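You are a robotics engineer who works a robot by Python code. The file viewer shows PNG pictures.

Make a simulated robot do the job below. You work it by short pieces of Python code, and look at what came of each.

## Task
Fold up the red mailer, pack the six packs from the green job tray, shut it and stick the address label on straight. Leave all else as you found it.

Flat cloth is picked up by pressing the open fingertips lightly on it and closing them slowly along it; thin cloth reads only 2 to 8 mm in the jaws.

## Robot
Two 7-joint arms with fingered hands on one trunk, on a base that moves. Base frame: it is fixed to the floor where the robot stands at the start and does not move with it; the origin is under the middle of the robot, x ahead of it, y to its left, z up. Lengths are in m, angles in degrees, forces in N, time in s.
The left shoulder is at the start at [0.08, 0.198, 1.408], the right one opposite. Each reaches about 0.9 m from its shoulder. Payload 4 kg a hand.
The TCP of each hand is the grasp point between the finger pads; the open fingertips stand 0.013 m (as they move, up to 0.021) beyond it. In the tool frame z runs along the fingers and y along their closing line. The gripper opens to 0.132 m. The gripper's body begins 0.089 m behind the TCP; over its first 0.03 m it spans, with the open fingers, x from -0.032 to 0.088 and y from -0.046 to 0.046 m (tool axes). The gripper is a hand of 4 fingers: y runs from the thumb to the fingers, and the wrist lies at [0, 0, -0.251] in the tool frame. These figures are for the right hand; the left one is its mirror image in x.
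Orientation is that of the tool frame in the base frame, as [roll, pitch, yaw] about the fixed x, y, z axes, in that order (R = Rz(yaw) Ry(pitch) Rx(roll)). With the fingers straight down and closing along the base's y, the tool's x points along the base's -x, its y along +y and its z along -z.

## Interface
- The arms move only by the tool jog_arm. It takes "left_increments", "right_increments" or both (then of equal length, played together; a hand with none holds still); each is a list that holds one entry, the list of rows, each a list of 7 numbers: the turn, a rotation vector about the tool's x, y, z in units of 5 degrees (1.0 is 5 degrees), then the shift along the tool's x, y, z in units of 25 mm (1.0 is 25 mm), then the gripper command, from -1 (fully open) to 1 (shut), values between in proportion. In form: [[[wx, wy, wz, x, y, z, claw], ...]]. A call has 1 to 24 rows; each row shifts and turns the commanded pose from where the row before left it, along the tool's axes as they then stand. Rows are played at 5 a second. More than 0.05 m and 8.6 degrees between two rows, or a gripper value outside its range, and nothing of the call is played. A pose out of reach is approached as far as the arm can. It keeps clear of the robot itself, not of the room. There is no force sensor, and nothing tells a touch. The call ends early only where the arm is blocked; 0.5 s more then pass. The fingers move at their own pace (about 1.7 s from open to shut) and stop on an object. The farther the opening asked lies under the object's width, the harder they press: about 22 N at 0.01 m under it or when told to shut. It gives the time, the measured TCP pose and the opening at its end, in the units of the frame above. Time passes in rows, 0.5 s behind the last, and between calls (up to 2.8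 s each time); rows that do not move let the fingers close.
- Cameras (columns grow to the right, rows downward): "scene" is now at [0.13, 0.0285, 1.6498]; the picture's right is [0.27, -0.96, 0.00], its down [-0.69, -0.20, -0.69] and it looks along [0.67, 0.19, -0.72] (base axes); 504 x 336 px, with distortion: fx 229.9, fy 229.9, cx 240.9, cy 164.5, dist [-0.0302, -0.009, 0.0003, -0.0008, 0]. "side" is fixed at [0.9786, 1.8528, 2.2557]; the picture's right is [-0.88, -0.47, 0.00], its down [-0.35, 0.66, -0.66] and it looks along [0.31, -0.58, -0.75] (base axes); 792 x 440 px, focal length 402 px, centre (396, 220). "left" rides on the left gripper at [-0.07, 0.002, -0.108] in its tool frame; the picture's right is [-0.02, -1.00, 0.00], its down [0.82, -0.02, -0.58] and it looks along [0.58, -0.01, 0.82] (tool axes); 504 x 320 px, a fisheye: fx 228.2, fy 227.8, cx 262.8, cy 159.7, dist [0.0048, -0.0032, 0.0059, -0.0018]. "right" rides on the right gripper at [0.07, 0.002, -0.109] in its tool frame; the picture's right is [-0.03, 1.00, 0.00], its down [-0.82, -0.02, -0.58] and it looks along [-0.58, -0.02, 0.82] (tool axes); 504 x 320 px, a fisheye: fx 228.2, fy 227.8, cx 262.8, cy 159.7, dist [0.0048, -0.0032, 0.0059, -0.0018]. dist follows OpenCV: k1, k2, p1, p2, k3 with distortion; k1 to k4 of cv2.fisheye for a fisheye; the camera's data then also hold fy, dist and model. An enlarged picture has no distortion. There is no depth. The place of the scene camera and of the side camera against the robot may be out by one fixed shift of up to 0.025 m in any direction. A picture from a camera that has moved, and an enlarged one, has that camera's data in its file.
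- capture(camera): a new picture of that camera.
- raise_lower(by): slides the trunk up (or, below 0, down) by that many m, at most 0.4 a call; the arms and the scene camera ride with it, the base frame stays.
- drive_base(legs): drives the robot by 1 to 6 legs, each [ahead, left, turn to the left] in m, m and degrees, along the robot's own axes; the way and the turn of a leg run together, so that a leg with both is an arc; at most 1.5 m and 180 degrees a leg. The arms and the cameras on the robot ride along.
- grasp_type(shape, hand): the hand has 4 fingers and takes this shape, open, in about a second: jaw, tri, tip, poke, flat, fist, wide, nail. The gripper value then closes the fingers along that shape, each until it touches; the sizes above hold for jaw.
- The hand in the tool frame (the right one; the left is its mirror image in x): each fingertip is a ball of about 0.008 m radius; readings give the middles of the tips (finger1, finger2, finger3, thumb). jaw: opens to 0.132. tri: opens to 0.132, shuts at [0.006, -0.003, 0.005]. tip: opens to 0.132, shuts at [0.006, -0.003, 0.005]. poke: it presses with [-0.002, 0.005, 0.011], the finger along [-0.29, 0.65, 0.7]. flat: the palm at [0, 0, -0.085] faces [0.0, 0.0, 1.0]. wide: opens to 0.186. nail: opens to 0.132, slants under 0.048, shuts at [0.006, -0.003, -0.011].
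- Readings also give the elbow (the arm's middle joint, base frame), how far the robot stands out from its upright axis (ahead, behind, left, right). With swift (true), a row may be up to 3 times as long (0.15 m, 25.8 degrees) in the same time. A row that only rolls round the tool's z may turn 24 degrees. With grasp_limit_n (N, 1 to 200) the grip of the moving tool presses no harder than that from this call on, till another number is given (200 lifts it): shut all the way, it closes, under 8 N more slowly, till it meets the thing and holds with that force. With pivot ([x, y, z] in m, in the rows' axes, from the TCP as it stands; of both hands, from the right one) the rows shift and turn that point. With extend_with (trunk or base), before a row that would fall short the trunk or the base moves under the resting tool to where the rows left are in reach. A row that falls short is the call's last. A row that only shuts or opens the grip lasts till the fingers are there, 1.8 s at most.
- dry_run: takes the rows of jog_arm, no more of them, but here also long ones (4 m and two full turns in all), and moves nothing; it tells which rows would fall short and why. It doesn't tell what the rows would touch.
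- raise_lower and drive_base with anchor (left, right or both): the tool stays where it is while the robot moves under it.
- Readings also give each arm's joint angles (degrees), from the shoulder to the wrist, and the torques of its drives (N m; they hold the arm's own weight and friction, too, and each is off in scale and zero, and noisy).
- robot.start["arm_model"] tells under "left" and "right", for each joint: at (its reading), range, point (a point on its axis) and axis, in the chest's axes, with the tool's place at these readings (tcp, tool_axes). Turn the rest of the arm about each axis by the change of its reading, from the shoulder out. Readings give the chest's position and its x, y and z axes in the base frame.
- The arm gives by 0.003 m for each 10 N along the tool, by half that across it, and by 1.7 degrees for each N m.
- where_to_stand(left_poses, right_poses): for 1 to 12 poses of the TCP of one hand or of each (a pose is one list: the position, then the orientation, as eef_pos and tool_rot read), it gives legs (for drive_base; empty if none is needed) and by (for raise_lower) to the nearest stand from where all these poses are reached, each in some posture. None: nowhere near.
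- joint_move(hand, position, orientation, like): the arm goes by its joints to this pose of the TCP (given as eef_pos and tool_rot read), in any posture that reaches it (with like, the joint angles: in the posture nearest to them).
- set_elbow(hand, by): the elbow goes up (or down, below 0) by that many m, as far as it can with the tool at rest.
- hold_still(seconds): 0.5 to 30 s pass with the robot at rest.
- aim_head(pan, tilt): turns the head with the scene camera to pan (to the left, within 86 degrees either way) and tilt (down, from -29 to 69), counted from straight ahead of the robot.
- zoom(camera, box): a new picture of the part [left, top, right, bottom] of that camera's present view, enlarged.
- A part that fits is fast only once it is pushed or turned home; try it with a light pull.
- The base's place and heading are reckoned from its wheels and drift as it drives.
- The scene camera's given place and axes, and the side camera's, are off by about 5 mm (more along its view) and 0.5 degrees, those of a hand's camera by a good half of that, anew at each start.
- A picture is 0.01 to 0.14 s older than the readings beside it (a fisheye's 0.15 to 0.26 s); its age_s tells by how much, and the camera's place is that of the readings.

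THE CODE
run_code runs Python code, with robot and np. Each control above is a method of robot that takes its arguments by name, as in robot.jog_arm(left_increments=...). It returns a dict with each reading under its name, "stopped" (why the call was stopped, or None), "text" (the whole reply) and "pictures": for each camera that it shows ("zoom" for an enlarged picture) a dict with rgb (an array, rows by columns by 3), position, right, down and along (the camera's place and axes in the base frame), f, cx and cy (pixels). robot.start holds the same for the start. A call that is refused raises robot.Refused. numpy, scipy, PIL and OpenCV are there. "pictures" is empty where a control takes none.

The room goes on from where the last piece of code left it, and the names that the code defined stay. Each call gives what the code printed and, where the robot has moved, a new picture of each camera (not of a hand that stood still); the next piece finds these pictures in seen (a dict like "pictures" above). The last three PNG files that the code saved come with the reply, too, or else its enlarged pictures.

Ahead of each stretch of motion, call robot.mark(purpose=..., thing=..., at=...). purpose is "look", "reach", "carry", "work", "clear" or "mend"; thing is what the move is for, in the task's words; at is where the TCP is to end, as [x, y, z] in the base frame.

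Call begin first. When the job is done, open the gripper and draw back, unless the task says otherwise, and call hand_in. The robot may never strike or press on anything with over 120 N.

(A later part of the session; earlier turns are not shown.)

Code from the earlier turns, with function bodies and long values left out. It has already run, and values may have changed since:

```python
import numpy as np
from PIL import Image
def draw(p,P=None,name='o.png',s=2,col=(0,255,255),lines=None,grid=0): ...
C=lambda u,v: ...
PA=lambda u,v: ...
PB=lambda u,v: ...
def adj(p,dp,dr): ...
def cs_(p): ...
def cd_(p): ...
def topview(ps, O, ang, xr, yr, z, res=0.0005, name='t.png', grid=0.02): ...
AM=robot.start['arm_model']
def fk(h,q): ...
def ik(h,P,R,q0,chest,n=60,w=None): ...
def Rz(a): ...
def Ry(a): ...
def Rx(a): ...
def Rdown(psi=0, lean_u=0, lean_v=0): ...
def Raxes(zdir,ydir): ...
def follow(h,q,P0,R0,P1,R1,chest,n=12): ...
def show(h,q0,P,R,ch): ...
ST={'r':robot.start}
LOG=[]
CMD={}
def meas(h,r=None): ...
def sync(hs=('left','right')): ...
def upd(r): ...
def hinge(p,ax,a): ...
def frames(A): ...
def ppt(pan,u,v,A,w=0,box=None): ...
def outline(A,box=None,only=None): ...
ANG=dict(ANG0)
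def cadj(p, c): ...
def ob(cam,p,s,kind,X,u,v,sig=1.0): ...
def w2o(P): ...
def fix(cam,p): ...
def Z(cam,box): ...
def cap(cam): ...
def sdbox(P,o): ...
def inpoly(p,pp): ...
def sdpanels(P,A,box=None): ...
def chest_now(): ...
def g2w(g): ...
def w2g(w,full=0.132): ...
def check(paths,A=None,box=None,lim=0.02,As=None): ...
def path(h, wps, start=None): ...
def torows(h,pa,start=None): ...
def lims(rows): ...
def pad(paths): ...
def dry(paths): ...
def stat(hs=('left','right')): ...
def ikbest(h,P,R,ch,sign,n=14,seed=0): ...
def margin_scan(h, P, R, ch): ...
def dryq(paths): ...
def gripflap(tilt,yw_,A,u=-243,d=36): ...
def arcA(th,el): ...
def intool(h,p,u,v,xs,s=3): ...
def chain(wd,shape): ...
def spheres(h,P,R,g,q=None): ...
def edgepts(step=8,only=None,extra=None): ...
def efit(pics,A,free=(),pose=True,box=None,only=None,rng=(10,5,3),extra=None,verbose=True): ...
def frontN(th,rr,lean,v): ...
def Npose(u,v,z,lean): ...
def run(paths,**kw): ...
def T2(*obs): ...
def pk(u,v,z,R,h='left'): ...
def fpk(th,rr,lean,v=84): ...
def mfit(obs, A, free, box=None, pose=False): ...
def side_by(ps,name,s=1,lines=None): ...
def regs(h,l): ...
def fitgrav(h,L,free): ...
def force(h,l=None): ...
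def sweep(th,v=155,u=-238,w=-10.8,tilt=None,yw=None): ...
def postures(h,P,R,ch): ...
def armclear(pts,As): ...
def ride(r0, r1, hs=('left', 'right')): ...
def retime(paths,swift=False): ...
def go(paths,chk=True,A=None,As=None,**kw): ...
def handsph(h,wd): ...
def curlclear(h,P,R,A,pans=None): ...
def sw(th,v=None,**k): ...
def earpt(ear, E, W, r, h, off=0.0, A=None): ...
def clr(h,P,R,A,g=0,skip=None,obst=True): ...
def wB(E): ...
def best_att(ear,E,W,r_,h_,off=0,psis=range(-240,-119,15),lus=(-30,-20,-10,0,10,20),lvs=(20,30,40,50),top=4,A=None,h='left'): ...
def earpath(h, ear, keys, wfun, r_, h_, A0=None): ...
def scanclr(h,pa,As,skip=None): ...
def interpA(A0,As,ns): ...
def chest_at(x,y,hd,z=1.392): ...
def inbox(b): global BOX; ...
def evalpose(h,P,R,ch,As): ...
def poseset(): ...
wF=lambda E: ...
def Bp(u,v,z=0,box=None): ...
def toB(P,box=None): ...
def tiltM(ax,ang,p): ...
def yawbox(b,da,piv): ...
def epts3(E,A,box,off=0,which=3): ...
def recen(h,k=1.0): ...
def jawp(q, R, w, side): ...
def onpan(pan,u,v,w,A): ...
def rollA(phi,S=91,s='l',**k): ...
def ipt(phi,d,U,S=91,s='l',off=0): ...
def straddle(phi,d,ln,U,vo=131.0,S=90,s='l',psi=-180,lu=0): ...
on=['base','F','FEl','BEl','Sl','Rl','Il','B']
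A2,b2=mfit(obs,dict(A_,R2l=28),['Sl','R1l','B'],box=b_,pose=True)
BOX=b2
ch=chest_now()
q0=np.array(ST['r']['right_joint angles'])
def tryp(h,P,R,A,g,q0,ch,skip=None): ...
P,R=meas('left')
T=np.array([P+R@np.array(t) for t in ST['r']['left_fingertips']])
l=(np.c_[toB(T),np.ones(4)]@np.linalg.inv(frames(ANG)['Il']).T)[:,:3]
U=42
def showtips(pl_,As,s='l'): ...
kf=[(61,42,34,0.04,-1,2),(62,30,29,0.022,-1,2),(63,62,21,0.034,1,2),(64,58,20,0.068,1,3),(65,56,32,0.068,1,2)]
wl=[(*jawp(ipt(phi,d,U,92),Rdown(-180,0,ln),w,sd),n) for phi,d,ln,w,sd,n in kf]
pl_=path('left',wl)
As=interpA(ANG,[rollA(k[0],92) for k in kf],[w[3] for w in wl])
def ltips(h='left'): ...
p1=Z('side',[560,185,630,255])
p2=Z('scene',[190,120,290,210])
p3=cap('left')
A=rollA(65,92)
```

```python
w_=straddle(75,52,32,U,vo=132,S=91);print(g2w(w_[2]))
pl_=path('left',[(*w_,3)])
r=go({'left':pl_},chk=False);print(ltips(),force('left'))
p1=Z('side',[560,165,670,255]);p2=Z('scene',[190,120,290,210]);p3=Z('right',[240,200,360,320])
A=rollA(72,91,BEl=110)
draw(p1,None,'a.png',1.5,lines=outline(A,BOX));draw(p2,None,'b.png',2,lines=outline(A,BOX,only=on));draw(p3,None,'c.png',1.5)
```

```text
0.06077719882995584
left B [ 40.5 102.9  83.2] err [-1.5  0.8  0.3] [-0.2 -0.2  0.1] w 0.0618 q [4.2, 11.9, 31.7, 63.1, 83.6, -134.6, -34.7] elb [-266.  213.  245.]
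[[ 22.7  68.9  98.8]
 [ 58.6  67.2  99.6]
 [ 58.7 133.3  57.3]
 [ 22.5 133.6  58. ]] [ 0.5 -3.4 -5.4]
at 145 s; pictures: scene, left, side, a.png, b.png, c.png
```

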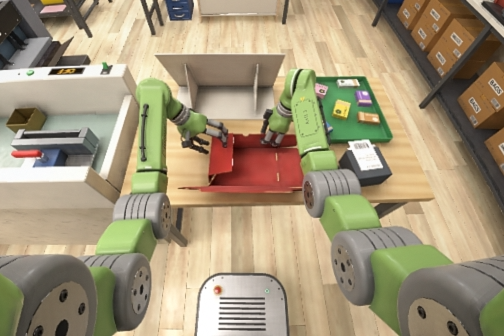

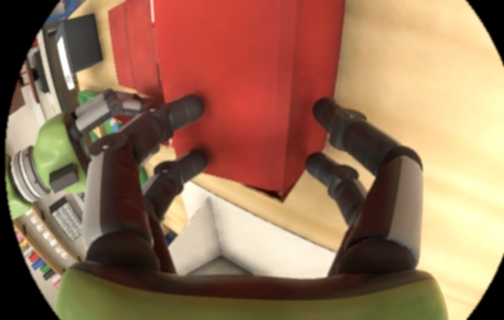

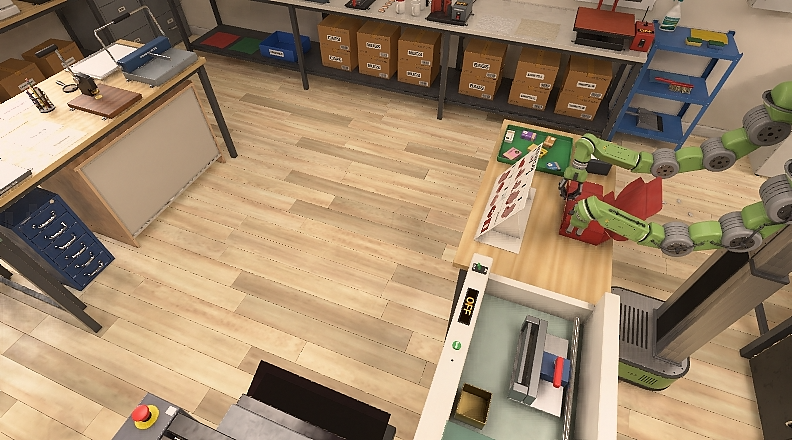

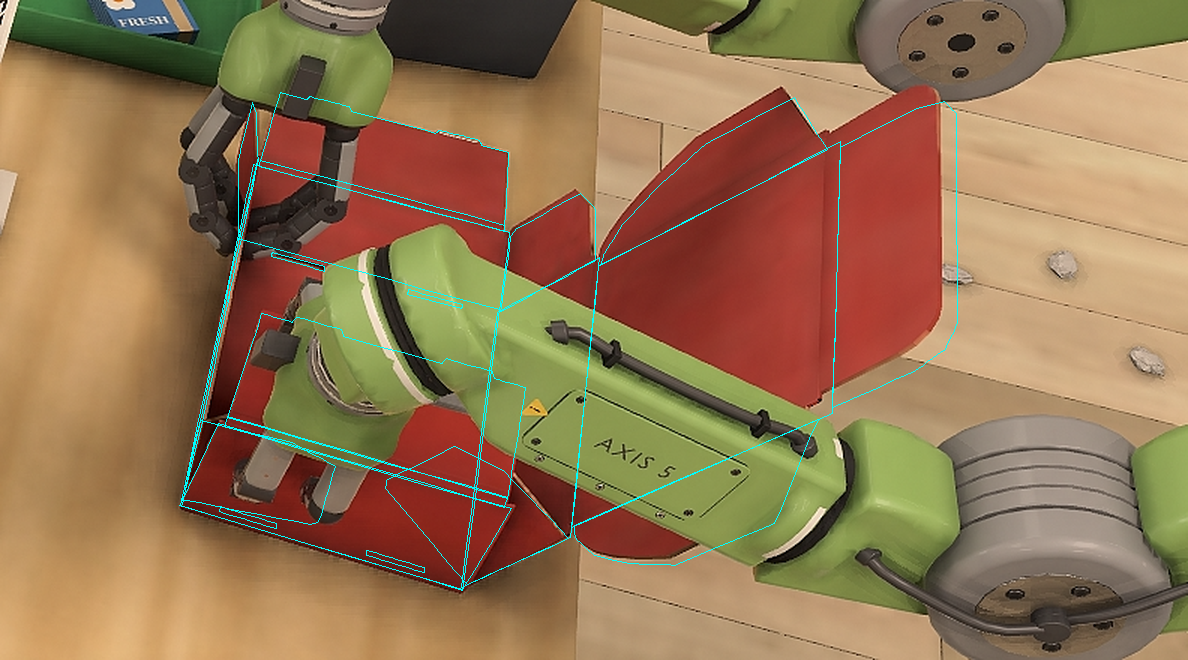

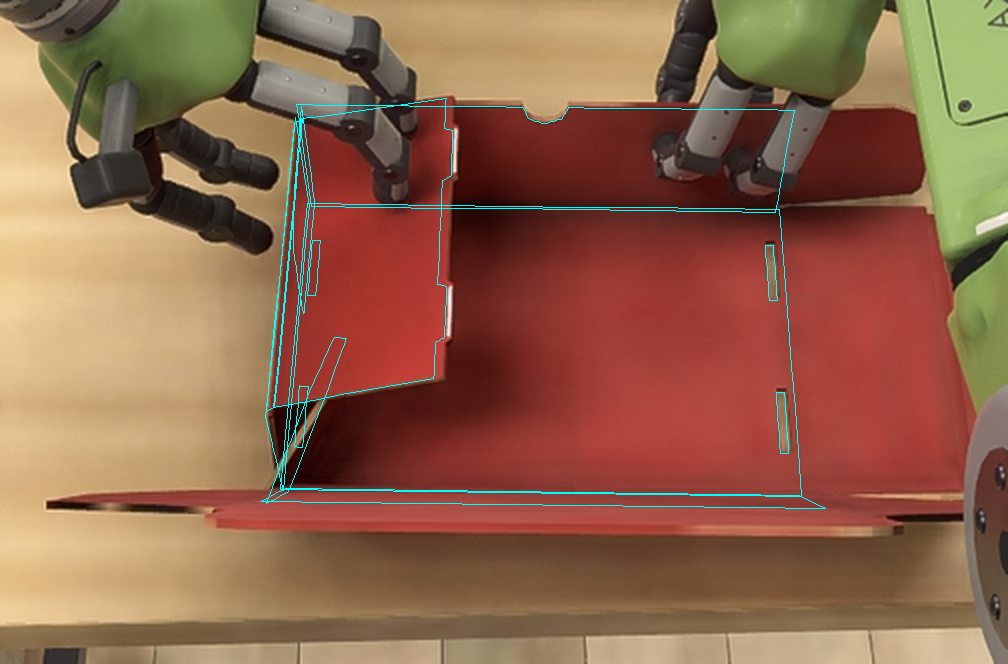

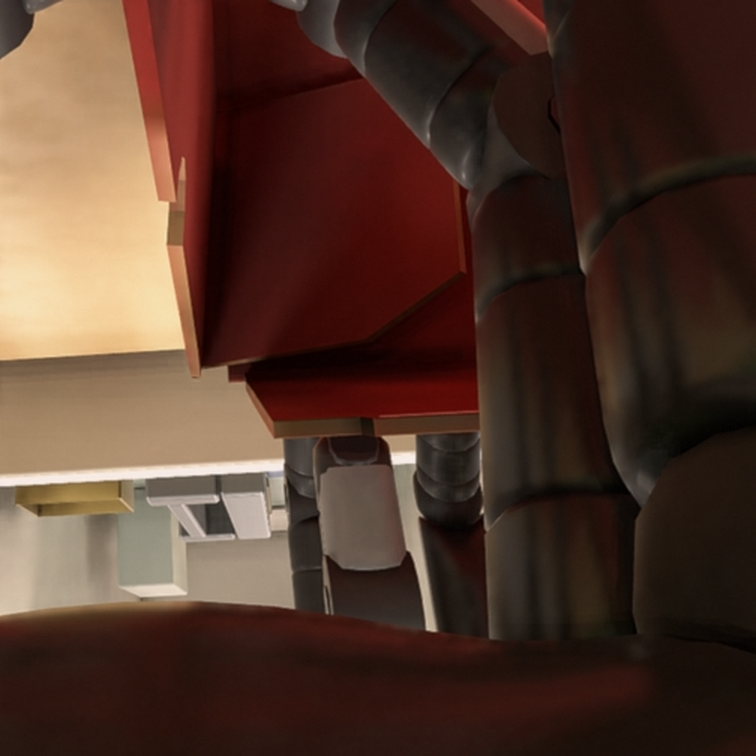

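```python
obs=[(p3,1.5,'FEl',(146.5,168),(372,343)),(p3,1.5,'FEl',(134,193),(464,273)),(p3,1.5,'FEl',(150.5,117.5),(204,368)),(p3,1.5,'Il',(73,272),(276,429)),(p3,1.5,'Il',(76.5,200),(247,378)),(p3,1.5,'Sl',(80,194),(229,380)),(p3,1.5,'F',(152.5,118.5),(197,376)),
(p2,2,'Il',(-73,272),(444,379)),(p2,2,'Sl',(-80,194),(266,411)),(p2,2,'Il',(73,272),(454,97))]
A2,b2=mfit(obs,rollA(75,91,FEl=110),['Sl','R1l','R2l','F','FEl'],box=BOX,pose=True)
draw(p3,None,'c.png',1.5,lines=outline(A2,b2,only=on))
print(np.round([onpan('FEl',146.5,168,-1,A2),onpan('FEl',134,193,-1,A2),onpan('FEl',150.5,117.5,-1,A2)],1), np.round(sdpanels(np.array([ppt('FEl',146.5,168,A2,-1,b2)]),A2,b2)['Il']*1000,1))
A3,b3=efit([p1,p2,Z('scene',[130,90,330,240])],dict(A2,B=65),['B'],box=b2,only=['L','T','Dl','Dr','BEr','Sr','Ir','FEr'],rng=(10,6,3))
```

```text
[-0.2  3.3  0. ] {'Sl': 95.3, 'R1l': 73.5, 'R2l': -6.8, 'F': 83.8, 'FEl': 123.6} [ 0.1 -1.2  0.7 -0.5 -1.9  0.8 -0.8  0.7 -1.5  0.3 -0.5 -0.1 -0.   1.3 -0.8  0.6  1.2  3.3 -0.4  1.7]
[[ 45.3  89.6  69.6]
 [ 23.2  75.7  59.4]
 [ 87.6 117.5  69.1]] [8.2]
pose [ 1.87 -3.89 -0.04] {'B': 63.6} n [103, 35, 27] med 0.55
at 145 s; pictures: c.png
```

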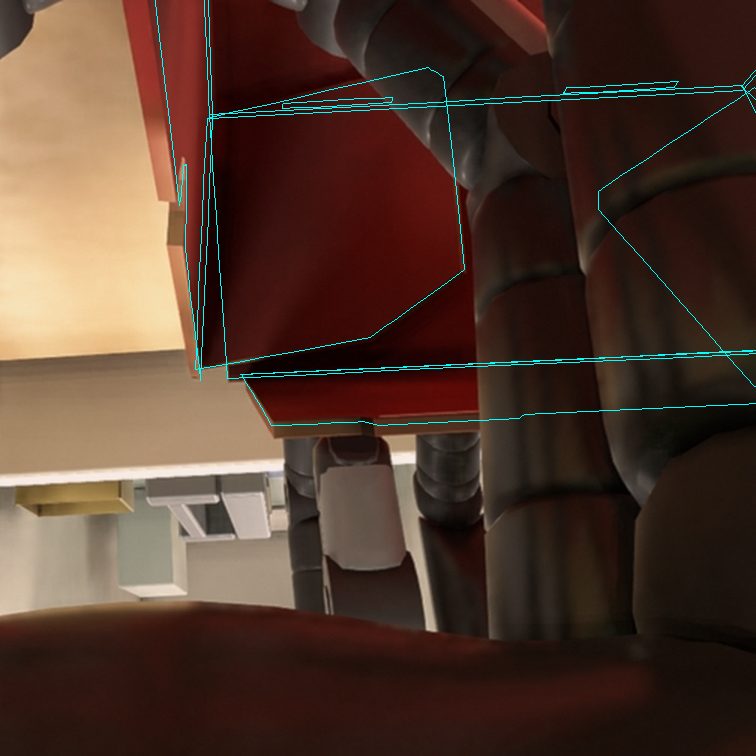

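```python
BOX={'O':(b2['O']+b3['O'])/2,'a':b3['a']};ANG.update(F=83,B=63.6,L=-0.5,Sl=95,R1l=45,R2l=25,BEl=113,FEl=123)
qr=toB(CMD['right'][0]);Rr_=CMD['right'][1]
def dfl(s,v,B,att,w): return Bp(*onpan('Dr',-80-s,v,-1.3,dict(ANG,B=B))),Rdown(*att),w2g(w)
wr=[(Bp(qr[0]+2,qr[1],qr[2]+4),Rr_,w2g(0.035),2),(Bp(84,-95,100),Rdown(90,-2,-16),w2g(0.045),3),(Bp(-10,-205,118),Rdown(90,-14,-19),w2g(0.045),4),(*dfl(134,-213,63.6,(90,-24,-20),0.045),4),(*dfl(135,-172,63.6,(90,-24,-20),0.045),3)]
pr_=path('right',wr);scanclr('right',pr_,[ANG]);check({'right':pr_});print(dryq(retime({'right':pr_})))
```

```text
0:F5 1:F13 2:F17 3:F17 4:F24 5:FEr25 6:FEr35 7:FEr64 8:Dr71 9:Dr44 10:Dr18 11:Dr18 12:Dr27 13:Dr23 14:Dr20 15:Dr21
16 rows; right/tip/F 5@0, right/arm/T 15@0 {'right': array([ 17., -40.,  40., 120., 161., 128., -56.])}
every row is in reach
at 145 s; pictures: scene, side
```

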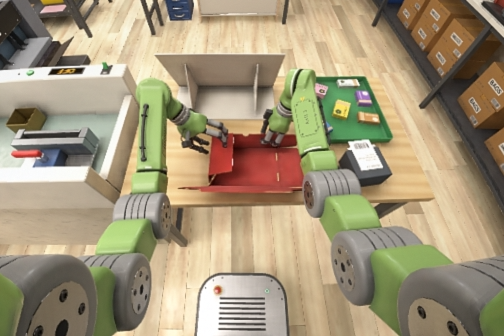

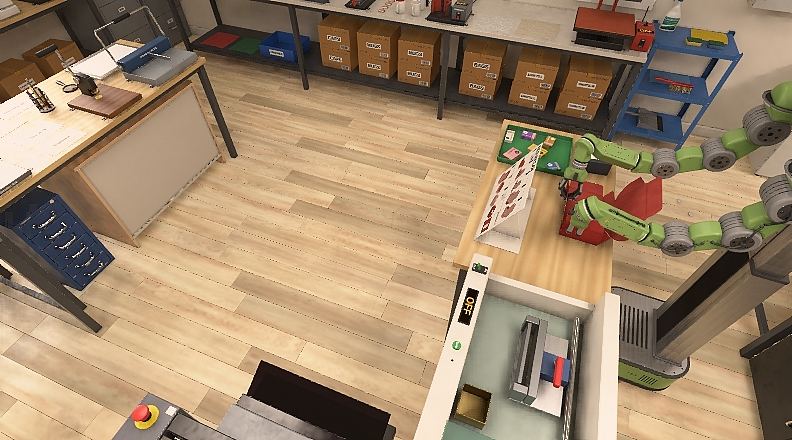

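```python
wr=[(None,None,w2g(0.045),1)]+[w[:2]+(w2g(0.045),w[3]) for w in wr[1:4]]
pr_=path('right',wr)
robot.mark(purpose='reach',thing='red mailer: lid (to stand the back wall upright)',at=[float(x) for x in pr_[-1][0]])
r=go({'right':pr_},chk=False);print(ltips())
pics=[Z('side',[530,150,700,290]),Z('scene',[150,90,330,240]),cap('right'),cap('left')]
A_,b_=efit(pics,dict(ANG,F=76),['F','B','Sl','R1l'],rng=(14,8,4))
for i,n in((0,'a'),(1,'b'),(2,'c')):draw(pics[i],None,n+'.png',2 if i>1 else 1.5,lines=outline(A_,b_))
```

```text
right B [-138.1 -211.3  118.4] err [ 2.2  1.7 -0.2] [ 0.4 -0.4 -0.2] w 0.0455 q [27.1, -38.5, 42.8, 116.2, 160.6, 133.9, -68.4] elb [-489. -170.  209.]
[[ 21.9  61.9  97.8]
 [ 57.8  64.5  97.1]
 [ 58.4 130.2  56.1]
 [ 21.8 128.2  57. ]]
pose [-0.44 -5.07  0.12] {'F': 81.7, 'B': 63.8, 'Sl': 89.6, 'R1l': 47.2} n [133, 92, 48, 39] med 0.75
at 149 s; pictures: scene, right, side, a.png, b.png, c.png
```

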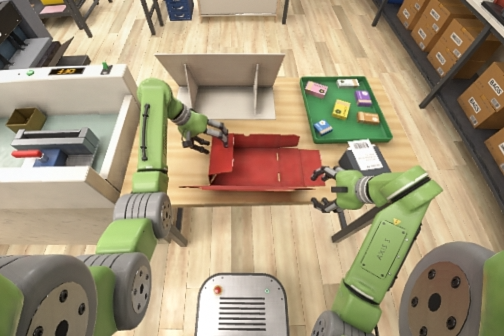

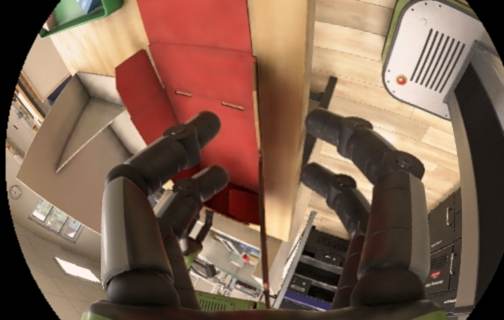

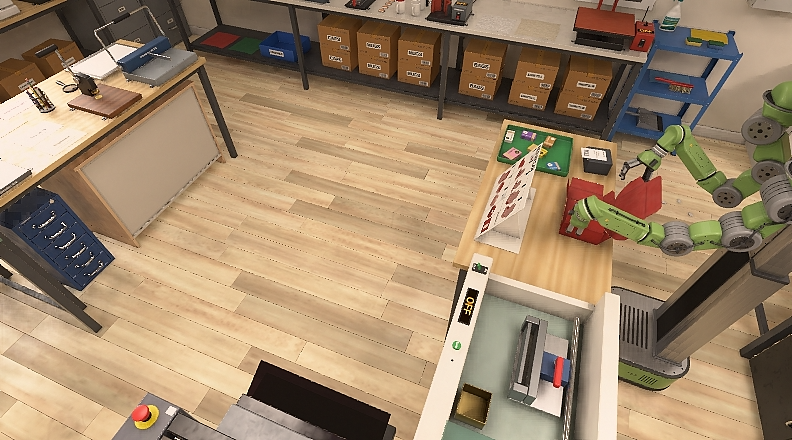

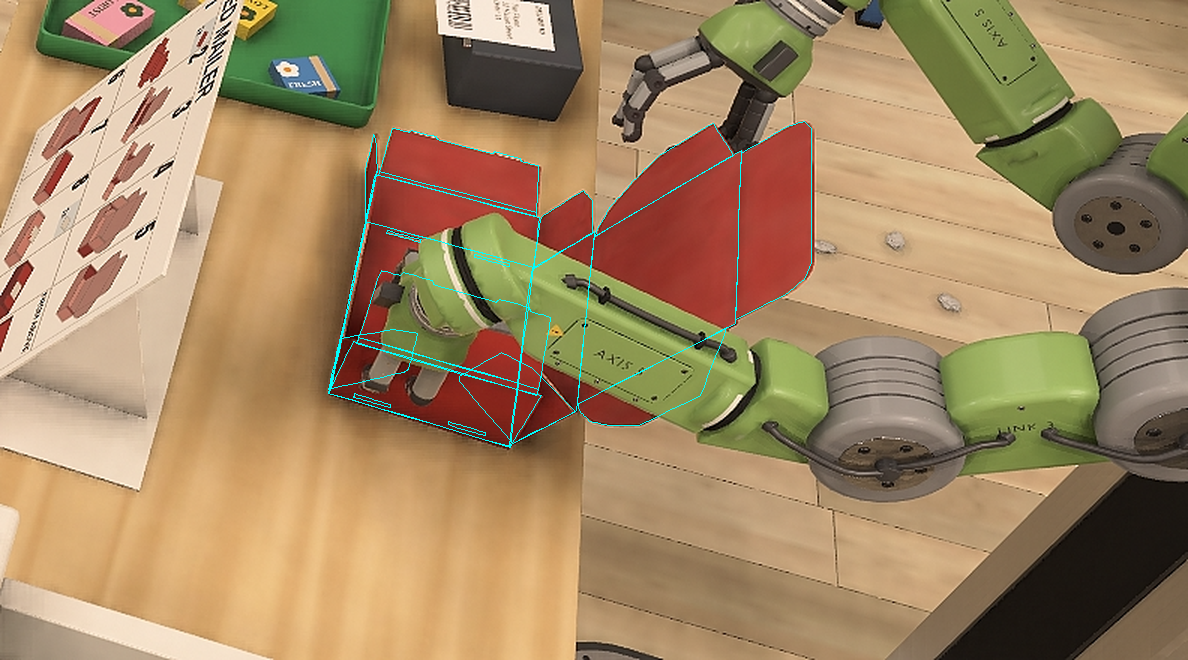

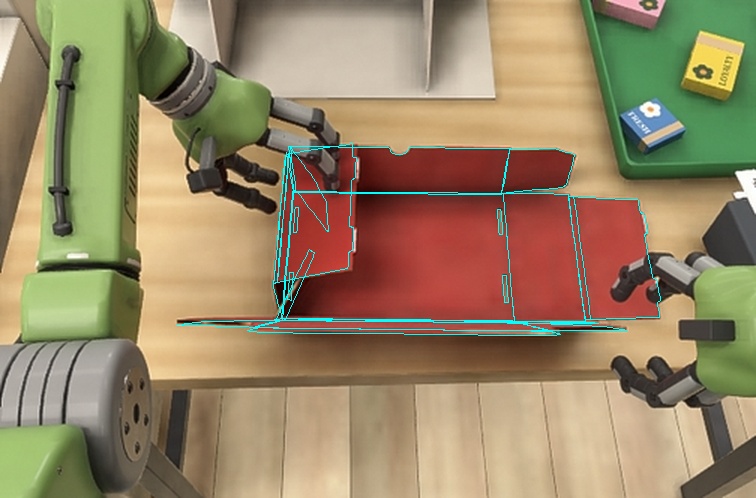

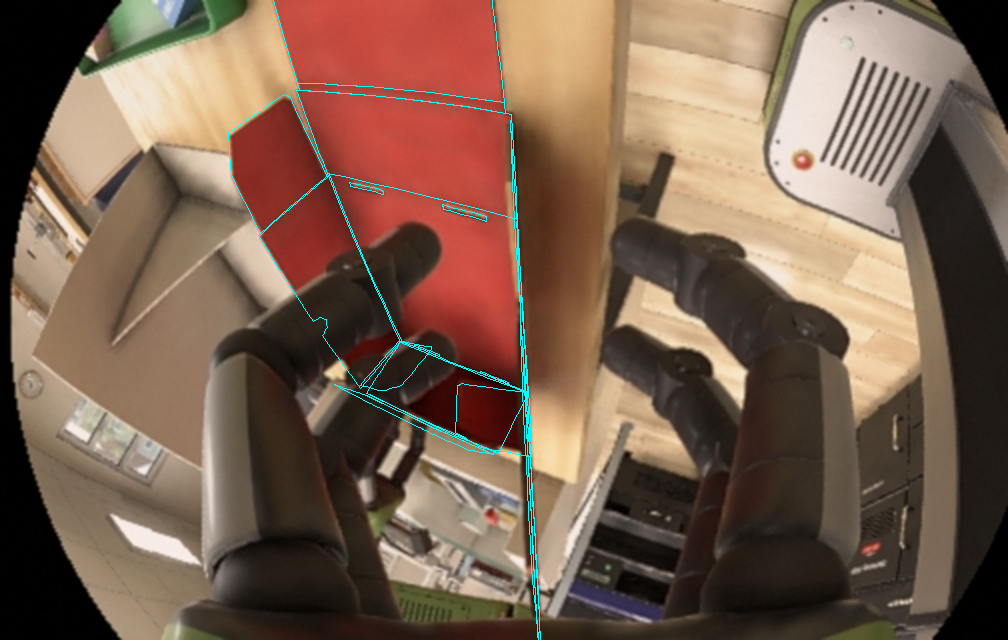

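```python
BOX=b_;ANG.update(F=81.7,B=63.8,Sl=90,R1l=47,R2l=25,FEl=105);recen('right');stat();print(ltips())
wr=[(*dfl(135,-172,64,(90,-24,-20),0.03),3),(*dfl(135,-172,72,(90,-21,-20),0.012),3),(*dfl(135,-172,81,(90,-18,-20),0.012),2),(*dfl(135,-172,90,(90,-15,-20),0.012),3)]
pr_=path('right',wr)
U=41
wl=[(None,None,None,7),(*straddle(88,52,29,U,vo=132.5,S=90),3),(*straddle(103,50,24,U,vo=132,S=90),3)]
print([round(g2w(w[2])*1000,1) for w in wl[1:]],g2w(CMD['left'][2]))
gl=CMD['left'][2]
wl=[w[:2]+(gl,w[3]) for w in wl]
pl_=path('left',wl)
As=interpA(ANG,[ANG,dict(ANG,B=72),dict(ANG,B=77),rollA(88,90,B=87,BEl=92,FEl=92),rollA(103,90,B=90,BEl=90,FEl=90)],[3,3,1,3,3])
showtips(pl_[6:],As[6:]);check({'left':pl_,'right':pr_},As=As);print(dryq(retime({'left':pl_,'right':pr_})))
```

```text
left B [ 40.9 104.3  81.3] err [-1.  -1.4 -1.6] [ 0.1 -0.1 -0.1] w 0.0614 q [3.9, 12.3, 31.2, 62.8, 83.1, -134.2, -35.0] elb [-263.  217.  246.]
right B [-138.  -206.   118.4] err [0. 0. 0.] [ 0.4 -0.4 -0.2] w 0.0455 q [27.1, -38.5, 42.8, 116.2, 160.6, 133.9, -68.4] elb [-489. -164.  209.]
[[ 22.5  66.9  97.8]
 [ 58.4  69.4  97.1]
 [ 59.1 135.2  56.1]
 [ 22.5 133.3  57. ]]
[62.2, 58.2] 0.06077719882995584
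0 61 [136.  58.] [70. 99.] [ 5.6 -2.3]
1 61 [135.  57.] [69. 97.] [ 4.8 -0. ]
2 61 [133.  54.] [66. 92.] [ 2.9 -0. ]
3 61 [132.  50.] [65. 88.] [1.9 0.3]
4 61 [132.  48.] [64. 83.] [2.2 0.7]
5 61 [133.  46.] [63. 79.] [2.7 1. ]
6 61 [133.  43.] [63. 74.] [3.2 1.4]
13 rows; left/tip/Il -2@0, right/tip/Dr 0@10, left/tip/Sl 2@9, left/tip/FEl 6@9, right/fing/Dr 7@12 {'left': array([  -0.,   14.,   29.,   63.,   73., -132.,  -35.]), 'right': array([ 13., -26.,  52.,  98., 145., 147., -63.])}
every row is in reach
at 149 s; pictures: scene, side
```

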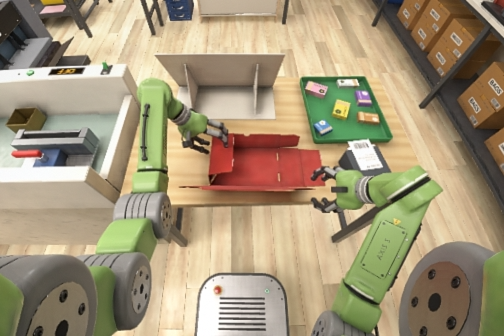

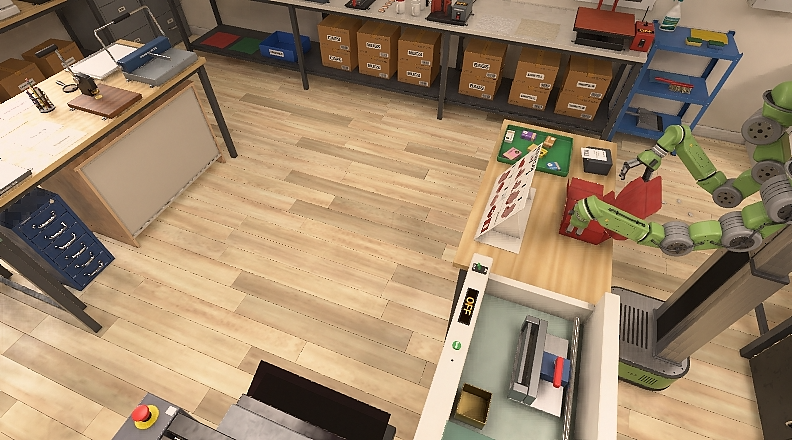

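```python
wl[0]=(None,None,gl,9);pl_=path('left',wl)
robot.mark(purpose='work',thing='red mailer: back wall upright, left inner wall over the ears',at=[float(x) for x in pl_[-1][0]])
r=go({'left':pl_,'right':pr_},chk=False);print(ltips(),force('left'))
pics=[Z('side',[530,130,700,270]),Z('scene',[150,70,330,220]),cap('right'),cap('left')]
A_,b_=efit(pics,rollA(100,89,F=86,B=88,BEl=90,FEl=90),['F','B','L','Sl','R1l'],rng=(14,8,4))
for i,n in((0,'a'),(1,'b'),(3,'c')):draw(pics[i],None,n+'.png',2 if i>1 else 1.5,lines=outline(A_,b_))
```

```text
left B [ 39.1 100.1  62.1] err [-1.9  0.  -1.3] [ 0.3 -0.2 -0.1] w 0.0609 q [-0.5, 11.3, 31.4, 63.6, 72.9, -131.9, -35.0] elb [-268.  203.  243.]
right B [ -84.6 -175.   131.8] err [-3.7 -3.  -2.2] [ 0.1 -0.3 -0.2] w 0.0127 q [13.7, -26.0, 50.0, 101.0, 144.9, 148.2, -64.1] elb [-412. -199.  217.]
[[ 20.6  62.6  73.5]
 [ 57.1  62.4  73.8]
 [ 57.2 134.3  41.6]
 [ 20.6 132.3  42.1]] [ 0.  -0.5 -3.7]
pose [ 1.22 -0.06  0.35] {'F': 83.1, 'B': 82.0, 'L': 9.5, 'Sl': 87.8, 'R1l': 43.4} n [79, 87, 63, 66] med 0.82
at 153 s; pictures: scene, right, left, side, a.png, b.png, c.png
```

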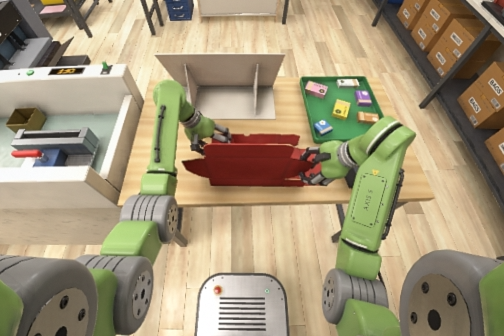

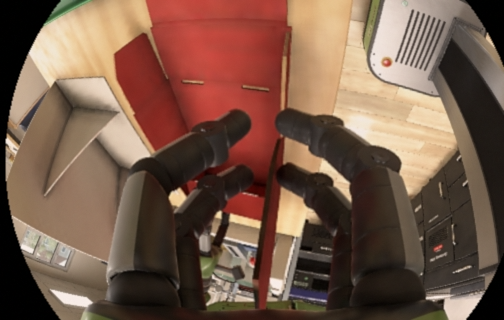

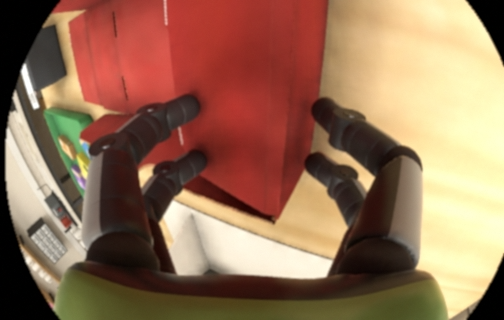

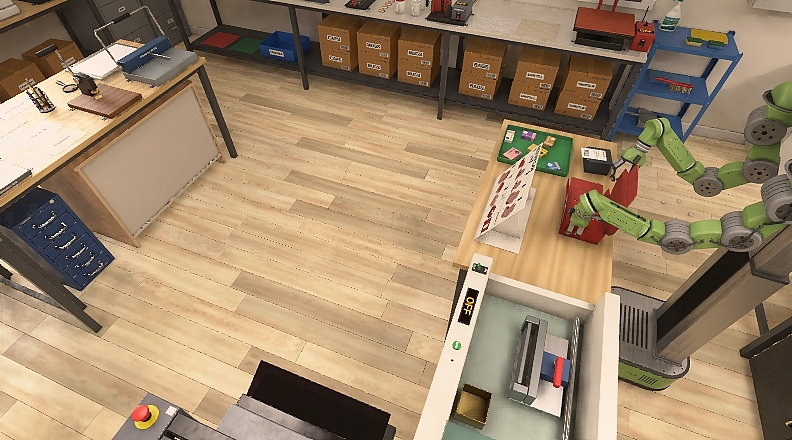

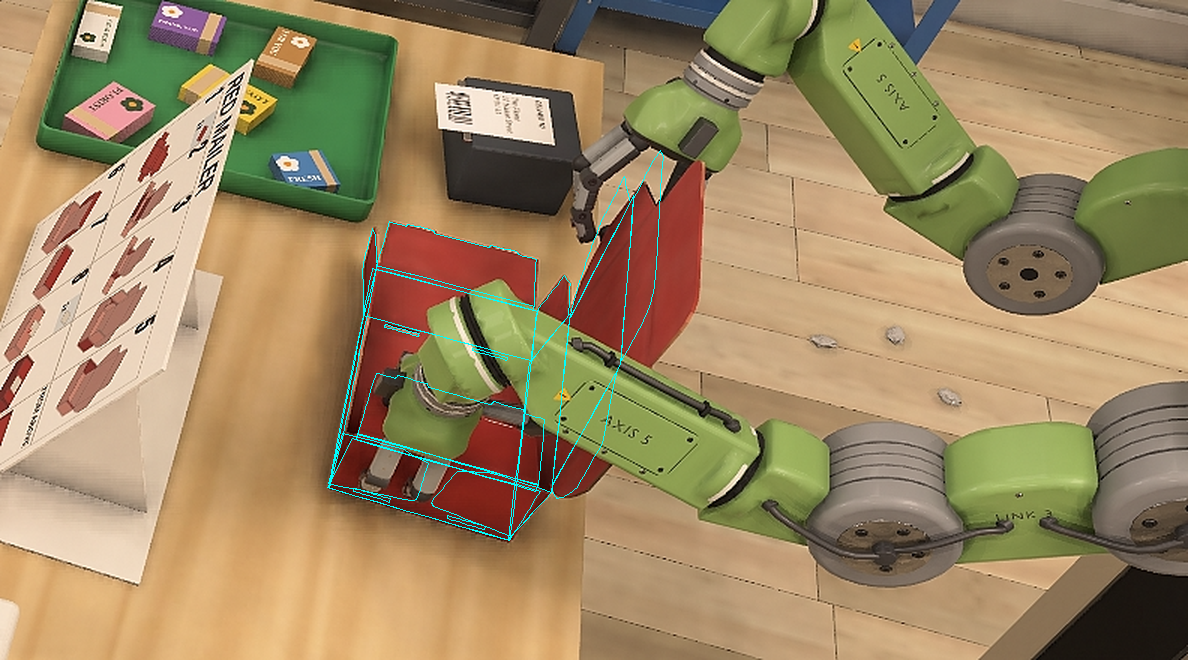

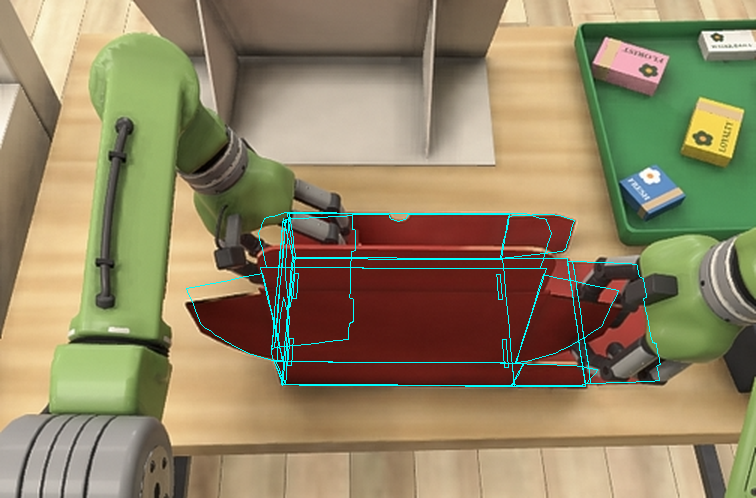

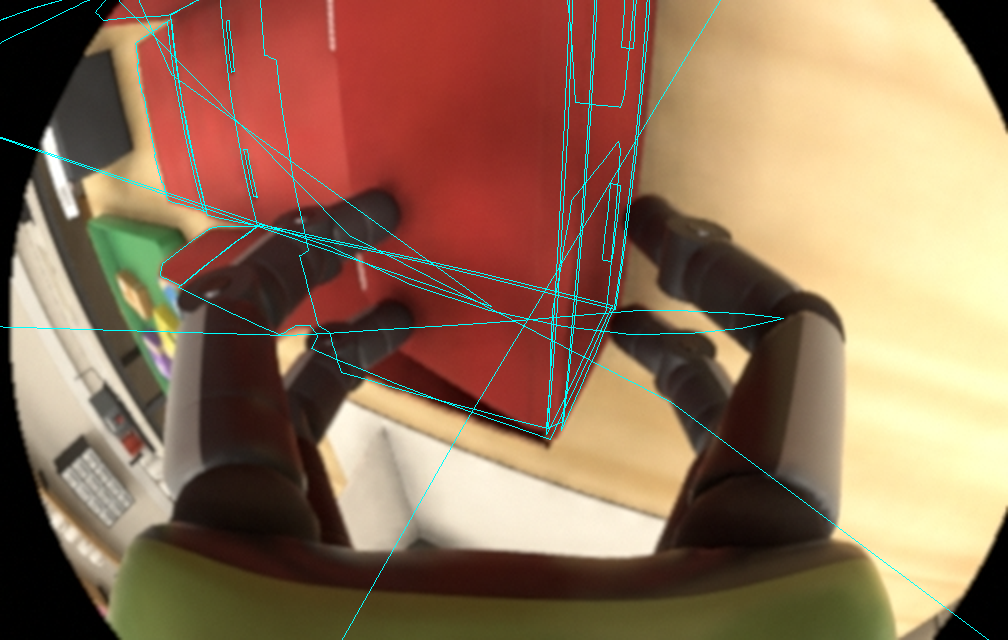

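```python
A_,b_=efit(pics,rollA(103,88,F=84,B=82,L=2,BEl=90,FEl=90,Dr=5),['F','B','L','Dr'],rng=(8,5,3))
p3=Z('right',[170,160,290,250]);draw(p3,None,'a.png',2);draw(p3,None,'b.png',2,lines=outline(A_,b_,only=on))
im=np.clip((p3['rgb']/255.)**0.55*255,0,255).astype(np.uint8);Image.fromarray(im).resize((1008,756)).save('a.png')
p1=Z('side',[565,195,625,255]);draw(p1,None,'c.png',1.5,lines=outline(A_,b_,only=on))
```

```text
pose [ 1.69 -0.61  0.18] {'F': 83.3, 'B': 84.2, 'L': -1.9, 'Dr': 0.9} n [129, 81, 81, 64] med 0.65
at 153 s; pictures: b.png, a.png, c.png
```

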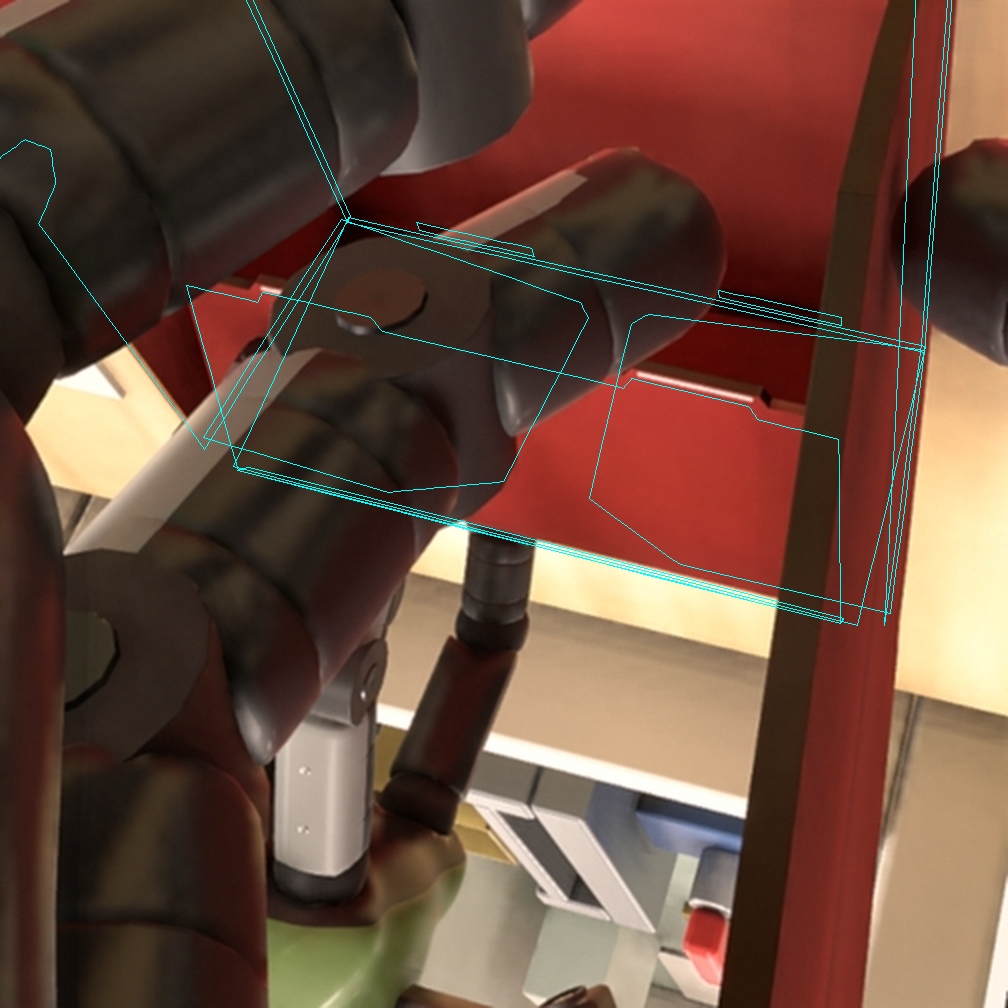

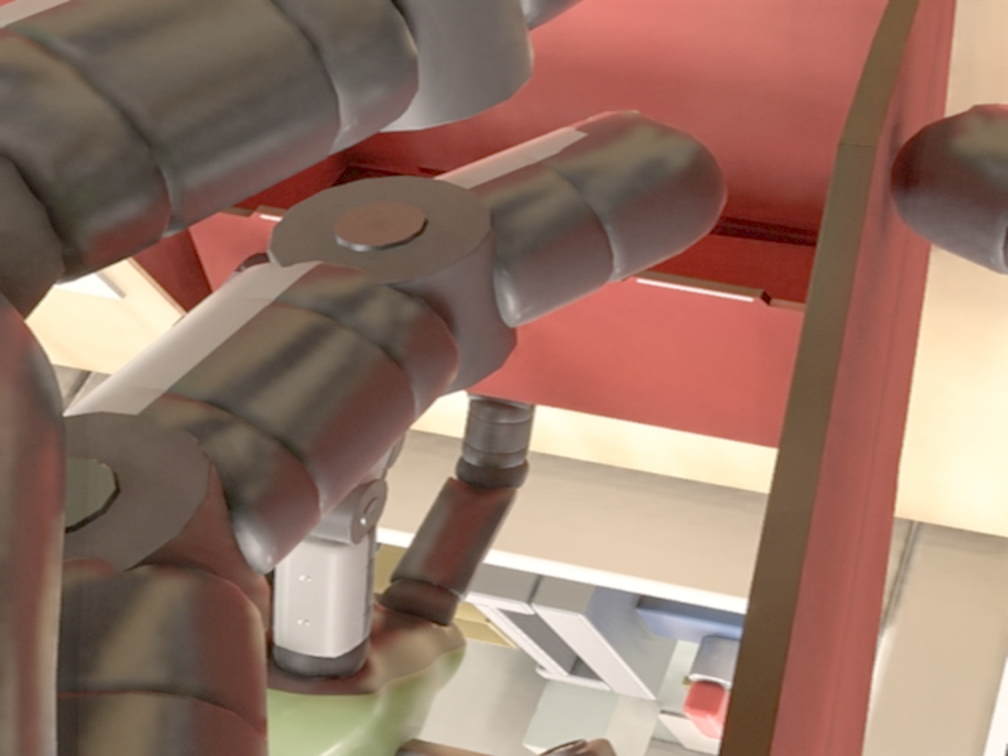

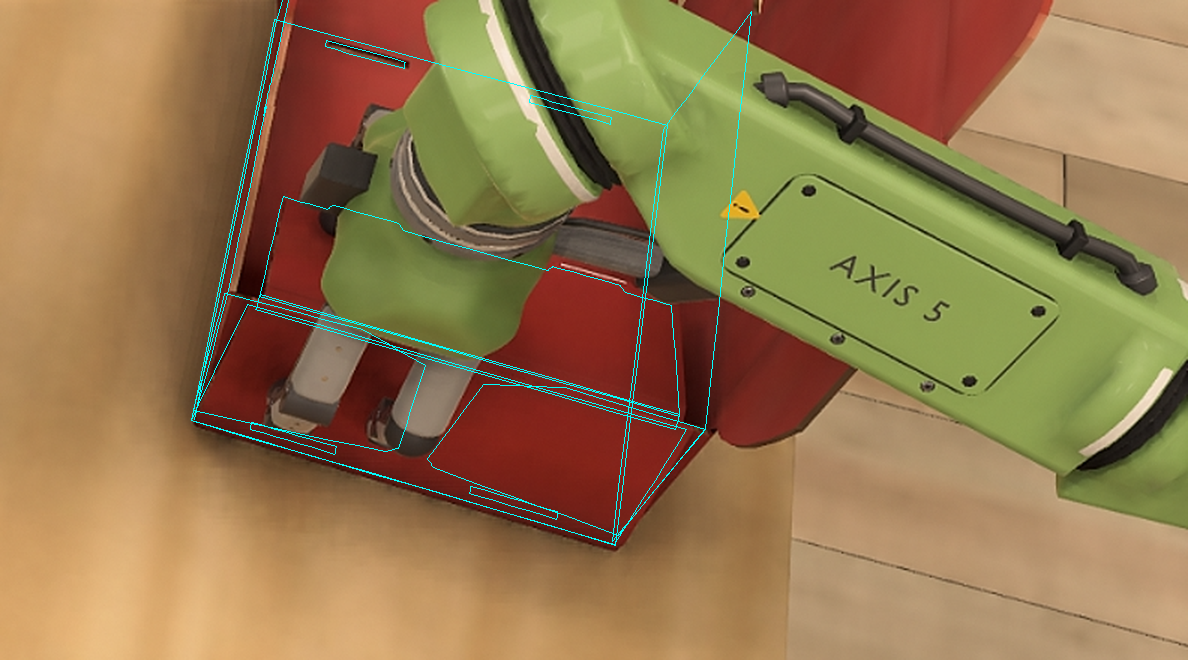

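```python
BOX=b_;ANG.update(rollA(103,88,F=83.3,B=84,L=-1.5,BEl=88,FEl=88,Dr=0));recen('right');recen('left')
P0,R0,_=CMD['right'];q=toB(P0)
wr=[(Bp(q[0]-6,-190,q[2]),R0,w2g(0.04),2),(Bp(q[0]+8,-218,128),Rdown(90,-14,-20),w2g(0.05),2),(Bp(-25,-215,115),Rdown(90,-6,-15),w2g(0.07),3),(Bp(0,-170,55),Rdown(90,0,-7),w2g(0.084),3),(Bp(0,-163,7),Rdown(90,0,-5),w2g(0.084),3)]
pr_=path('right',wr);scanclr('right',pr_,[ANG]);check({'right':pr_})
U=40
kf=[(121,48,19,3),(140,46,13,3),(158,45,8,3)]
wl=[(*straddle(phi,d,ln,U,vo=131.5,S=90),n) for phi,d,ln,n in kf]
pl_=path('left',wl);As=interpA(ANG,[rollA(k[0],90) for k in kf],[k[3] for k in kf]);showtips(pl_,As);check({'left':pl_},As=As)
```

```text
0:Dr7 1:Dr16 2:Dr20 3:Dr24 4:Dr22 5:Dr21 6:Dr23 7:Dr21 8:Dr23 9:BEr17 10:BEr15 11:Sr6 12:Sr-8
13 rows; right/tip/Sr -8@12, right/tip/table -5@12, right/arm/Dr -4@12, right/tip/Rr 4@12, right/tip/Dr 7@0 {'right': array([ -1.,   4.,  30.,  69., 138., 130., -45.])}
0 57 [133.  40.] [65. 68.] [ 1.8 -0.5]
1 54 [132.  38.] [67. 63.] [1.6 0.1]
2 51 [132.  37.] [68. 58.] [1.5 0.6]
3 47 [131.  35.] [71. 53.] [1.2 0.6]
4 43 [131.  33.] [74. 49.] [1.3 0.5]
5 40 [132.  32.] [77. 44.] [1.5 0.6]
6 36 [131.  31.] [81. 41.] [1.4 0.5]
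7 32 [131.  29.] [84. 37.] [1.4 0.5]
8 28 [131.  28.] [88. 35.] [1.5 0.6]
9 rows; right/tip/Dr -4@0, left/tip/Il -1@0, left/tip/Sl 1@3, left/arm/Dl 2@8, left/tip/FEl 2@3, right/fing/Dr 7@0, left/arm/L 14@8, left/arm/T 15@8 {'left': array([  -7.,   15.,   27.,   63.,   55., -130.,  -34.])}
at 153 s; pictures: none, as the robot has not moved
```

```python
ch=chest_now();A=rollA(180,90)
for U_,lu,ln,z in((40,0,5,28),(45,0,8,32),(45,8,5,30),(45,14,5,30),(45,14,0,30),(45,8,10,30)):
    P,R=Bp(U_,117,z),Rdown(-180,lu,ln);q,e,a,pts=ik('left',P,R,ST['r']['left_joint angles'],ch,200)
    print(U_,lu,ln,z,evalpose('left',P,R,ch,[A]),round(armclear([pts[2],pts[3],pts[4],pts[5]],[A])*1000),np.round(q),np.round(toB(pts[3:6])).tolist())
for v,lv in((-185,-8),(-200,-6),(-200,-10)):
    P,R=Bp(0,v,13),Rdown(90,0,lv);q,e,a,pts=ik('right',P,R,ST['r']['right_joint angles'],ch,200);print(v,lv,evalpose('right',P,R,ch,[A]),round(armclear([pts[2],pts[3],pts[4],pts[5]],[A])*1000),np.round(q))
```

```text
40 0 5 28 (-10, 12) -4 [  -8.   15.   26.   62.   52. -129.  -34.] [[-262.0, 180.0, 241.0], [-160.0, 166.0, 229.0], [40.0, 139.0, 278.0]]
45 0 8 32 (-5, 21) 1 [  -6.   16.   26.   62.   55. -129.  -36.] [[-258.0, 185.0, 243.0], [-155.0, 174.0, 232.0], [45.0, 152.0, 281.0]]
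45 8 5 30 (-6, 16) 6 [  -7.   25.   23.   51.   56. -134.  -31.] [[-225.0, 177.0, 268.0], [-124.0, 165.0, 247.0], [80.0, 139.0, 278.0]]
45 14 5 30 (6, 19) 14 [  -7.   33.   19.   42.   58. -136.  -30.] [[-199.0, 175.0, 289.0], [-100.0, 164.0, 259.0], [105.0, 139.0, 273.0]]
45 14 0 30 (3, 7) 3 [  -9.   34.   18.   41.   54. -137.  -29.] [[-197.0, 165.0, 291.0], [-99.0, 150.0, 261.0], [106.0, 117.0, 274.0]]
45 8 10 30 (-3, 29) 8 [  -5.   24.   24.   51.   60. -133.  -33.] [[-227.0, 187.0, 266.0], [-125.0, 178.0, 245.0], [79.0, 161.0, 275.0]]
-185 -8 (6, 37) 12 [  4.   4.  32.  68. 140. 132. -50.]
-200 -6 (10, 40) 16 [  5.   3.  33.  68. 138. 132. -51.]
-200 -10 (19, 46) 24 [  7.   4.  32.  67. 142. 132. -53.]
at 153 s; pictures: none, as the robot has not moved
```

```python
wr=[(Bp(q_[0]-6,-190,q_[2]),R0,w2g(0.04),2) for q_ in[toB(P0)]]+[(Bp(-77,-220,128),Rdown(90,-14,-20),w2g(0.05),2),(Bp(-25,-222,112),Rdown(90,-6,-15),w2g(0.07),3),(Bp(0,-205,55),Rdown(90,0,-9),w2g(0.084),3),(Bp(0,-202,7),Rdown(90,0,-6),w2g(0.084),3)]
pr_=path('right',wr)
kf=[(121,48,19,3,39,3),(140,46,13,7,38,3),(158,45,9,11,36,3)]
wl=[(None,None,None,13)]+[(*straddle(phi,d,ln,U_,vo=131.5,S=90,lu=lu),n) for phi,d,ln,lu,U_,n in kf]
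pl_=path('left',wl);As=interpA(ANG,[ANG]+[rollA(k[0],90) for k in kf],[13]+[k[5] for k in kf])
robot.mark(purpose='work',thing='red mailer: roll the left inner wall down (right hand holds the blank)',at=[float(x) for x in pl_[-1][0]])
r=go({'left':pl_,'right':pr_},As=As);print(ltips(),force('left'))
pics=[Z('side',[530,130,700,270]),Z('scene',[150,70,330,220]),cap('right'),cap('left')]
A_,b_=efit(pics,rollA(155,89),['F','B','L'],rng=(10,6,3))
p3=Z('right',[170,200,330,320])
draw(pics[0],None,'a.png',1.5,lines=outline(A_,b_));draw(p3,None,'b.png',1.5,lines=outline(A_,b_,only=on));draw(pics[3],None,'c.png',2,lines=outline(A_,b_,only=on))
```

```text
22 rows; right/tip/Ir -8@12, right/tip/table -6@12, right/tip/Sr -5@12, left/tip/Il -1@0, left/tip/Sl 1@16, left/tip/FEl 2@16, right/tip/Rr 2@12, right/tip/Dr 7@0, left/arm/Dl 11@21, right/arm/Dr 16@12 {'left': array([  -6.,   25.,   25.,   48.,   63., -138.,  -28.]), 'right': array([  5.,   4.,  31.,  68., 139., 131., -51.])}
left B [ 36.1 111.6  37. ] err [-0.2  0.9  1. ] [ 0.4 -0.5 -0. ] w 0.0276 q [-6.2, 23.2, 26.8, 48.8, 62.9, -138.4, -27.7] elb [-225.  180.  270.]
right B [   2.8 -199.7   17.4] err [ 2.8  2.3 10.4] [-0.7  0.6  0.2] w 0.0856 q [4.4, 4.0, 33.4, 67.0, 136.2, 133.3, -52.3] elb [-301. -200.  225.]
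[[ 18.2  95.7  39.7]
 [ 53.4  95.6  32.2]
 [ 52.9 128.   28.7]
 [ 17.2 128.6  35.2]] [ 0.5 -3.4 -4.3]
pose [-1.11 -0.39  0.26] {'F': 84.2, 'B': 86.5, 'L': -2.6} n [116, 66, 32, 24] med 0.66
at 158 s; pictures: scene, right, left, side, a.png, b.png, c.png
```

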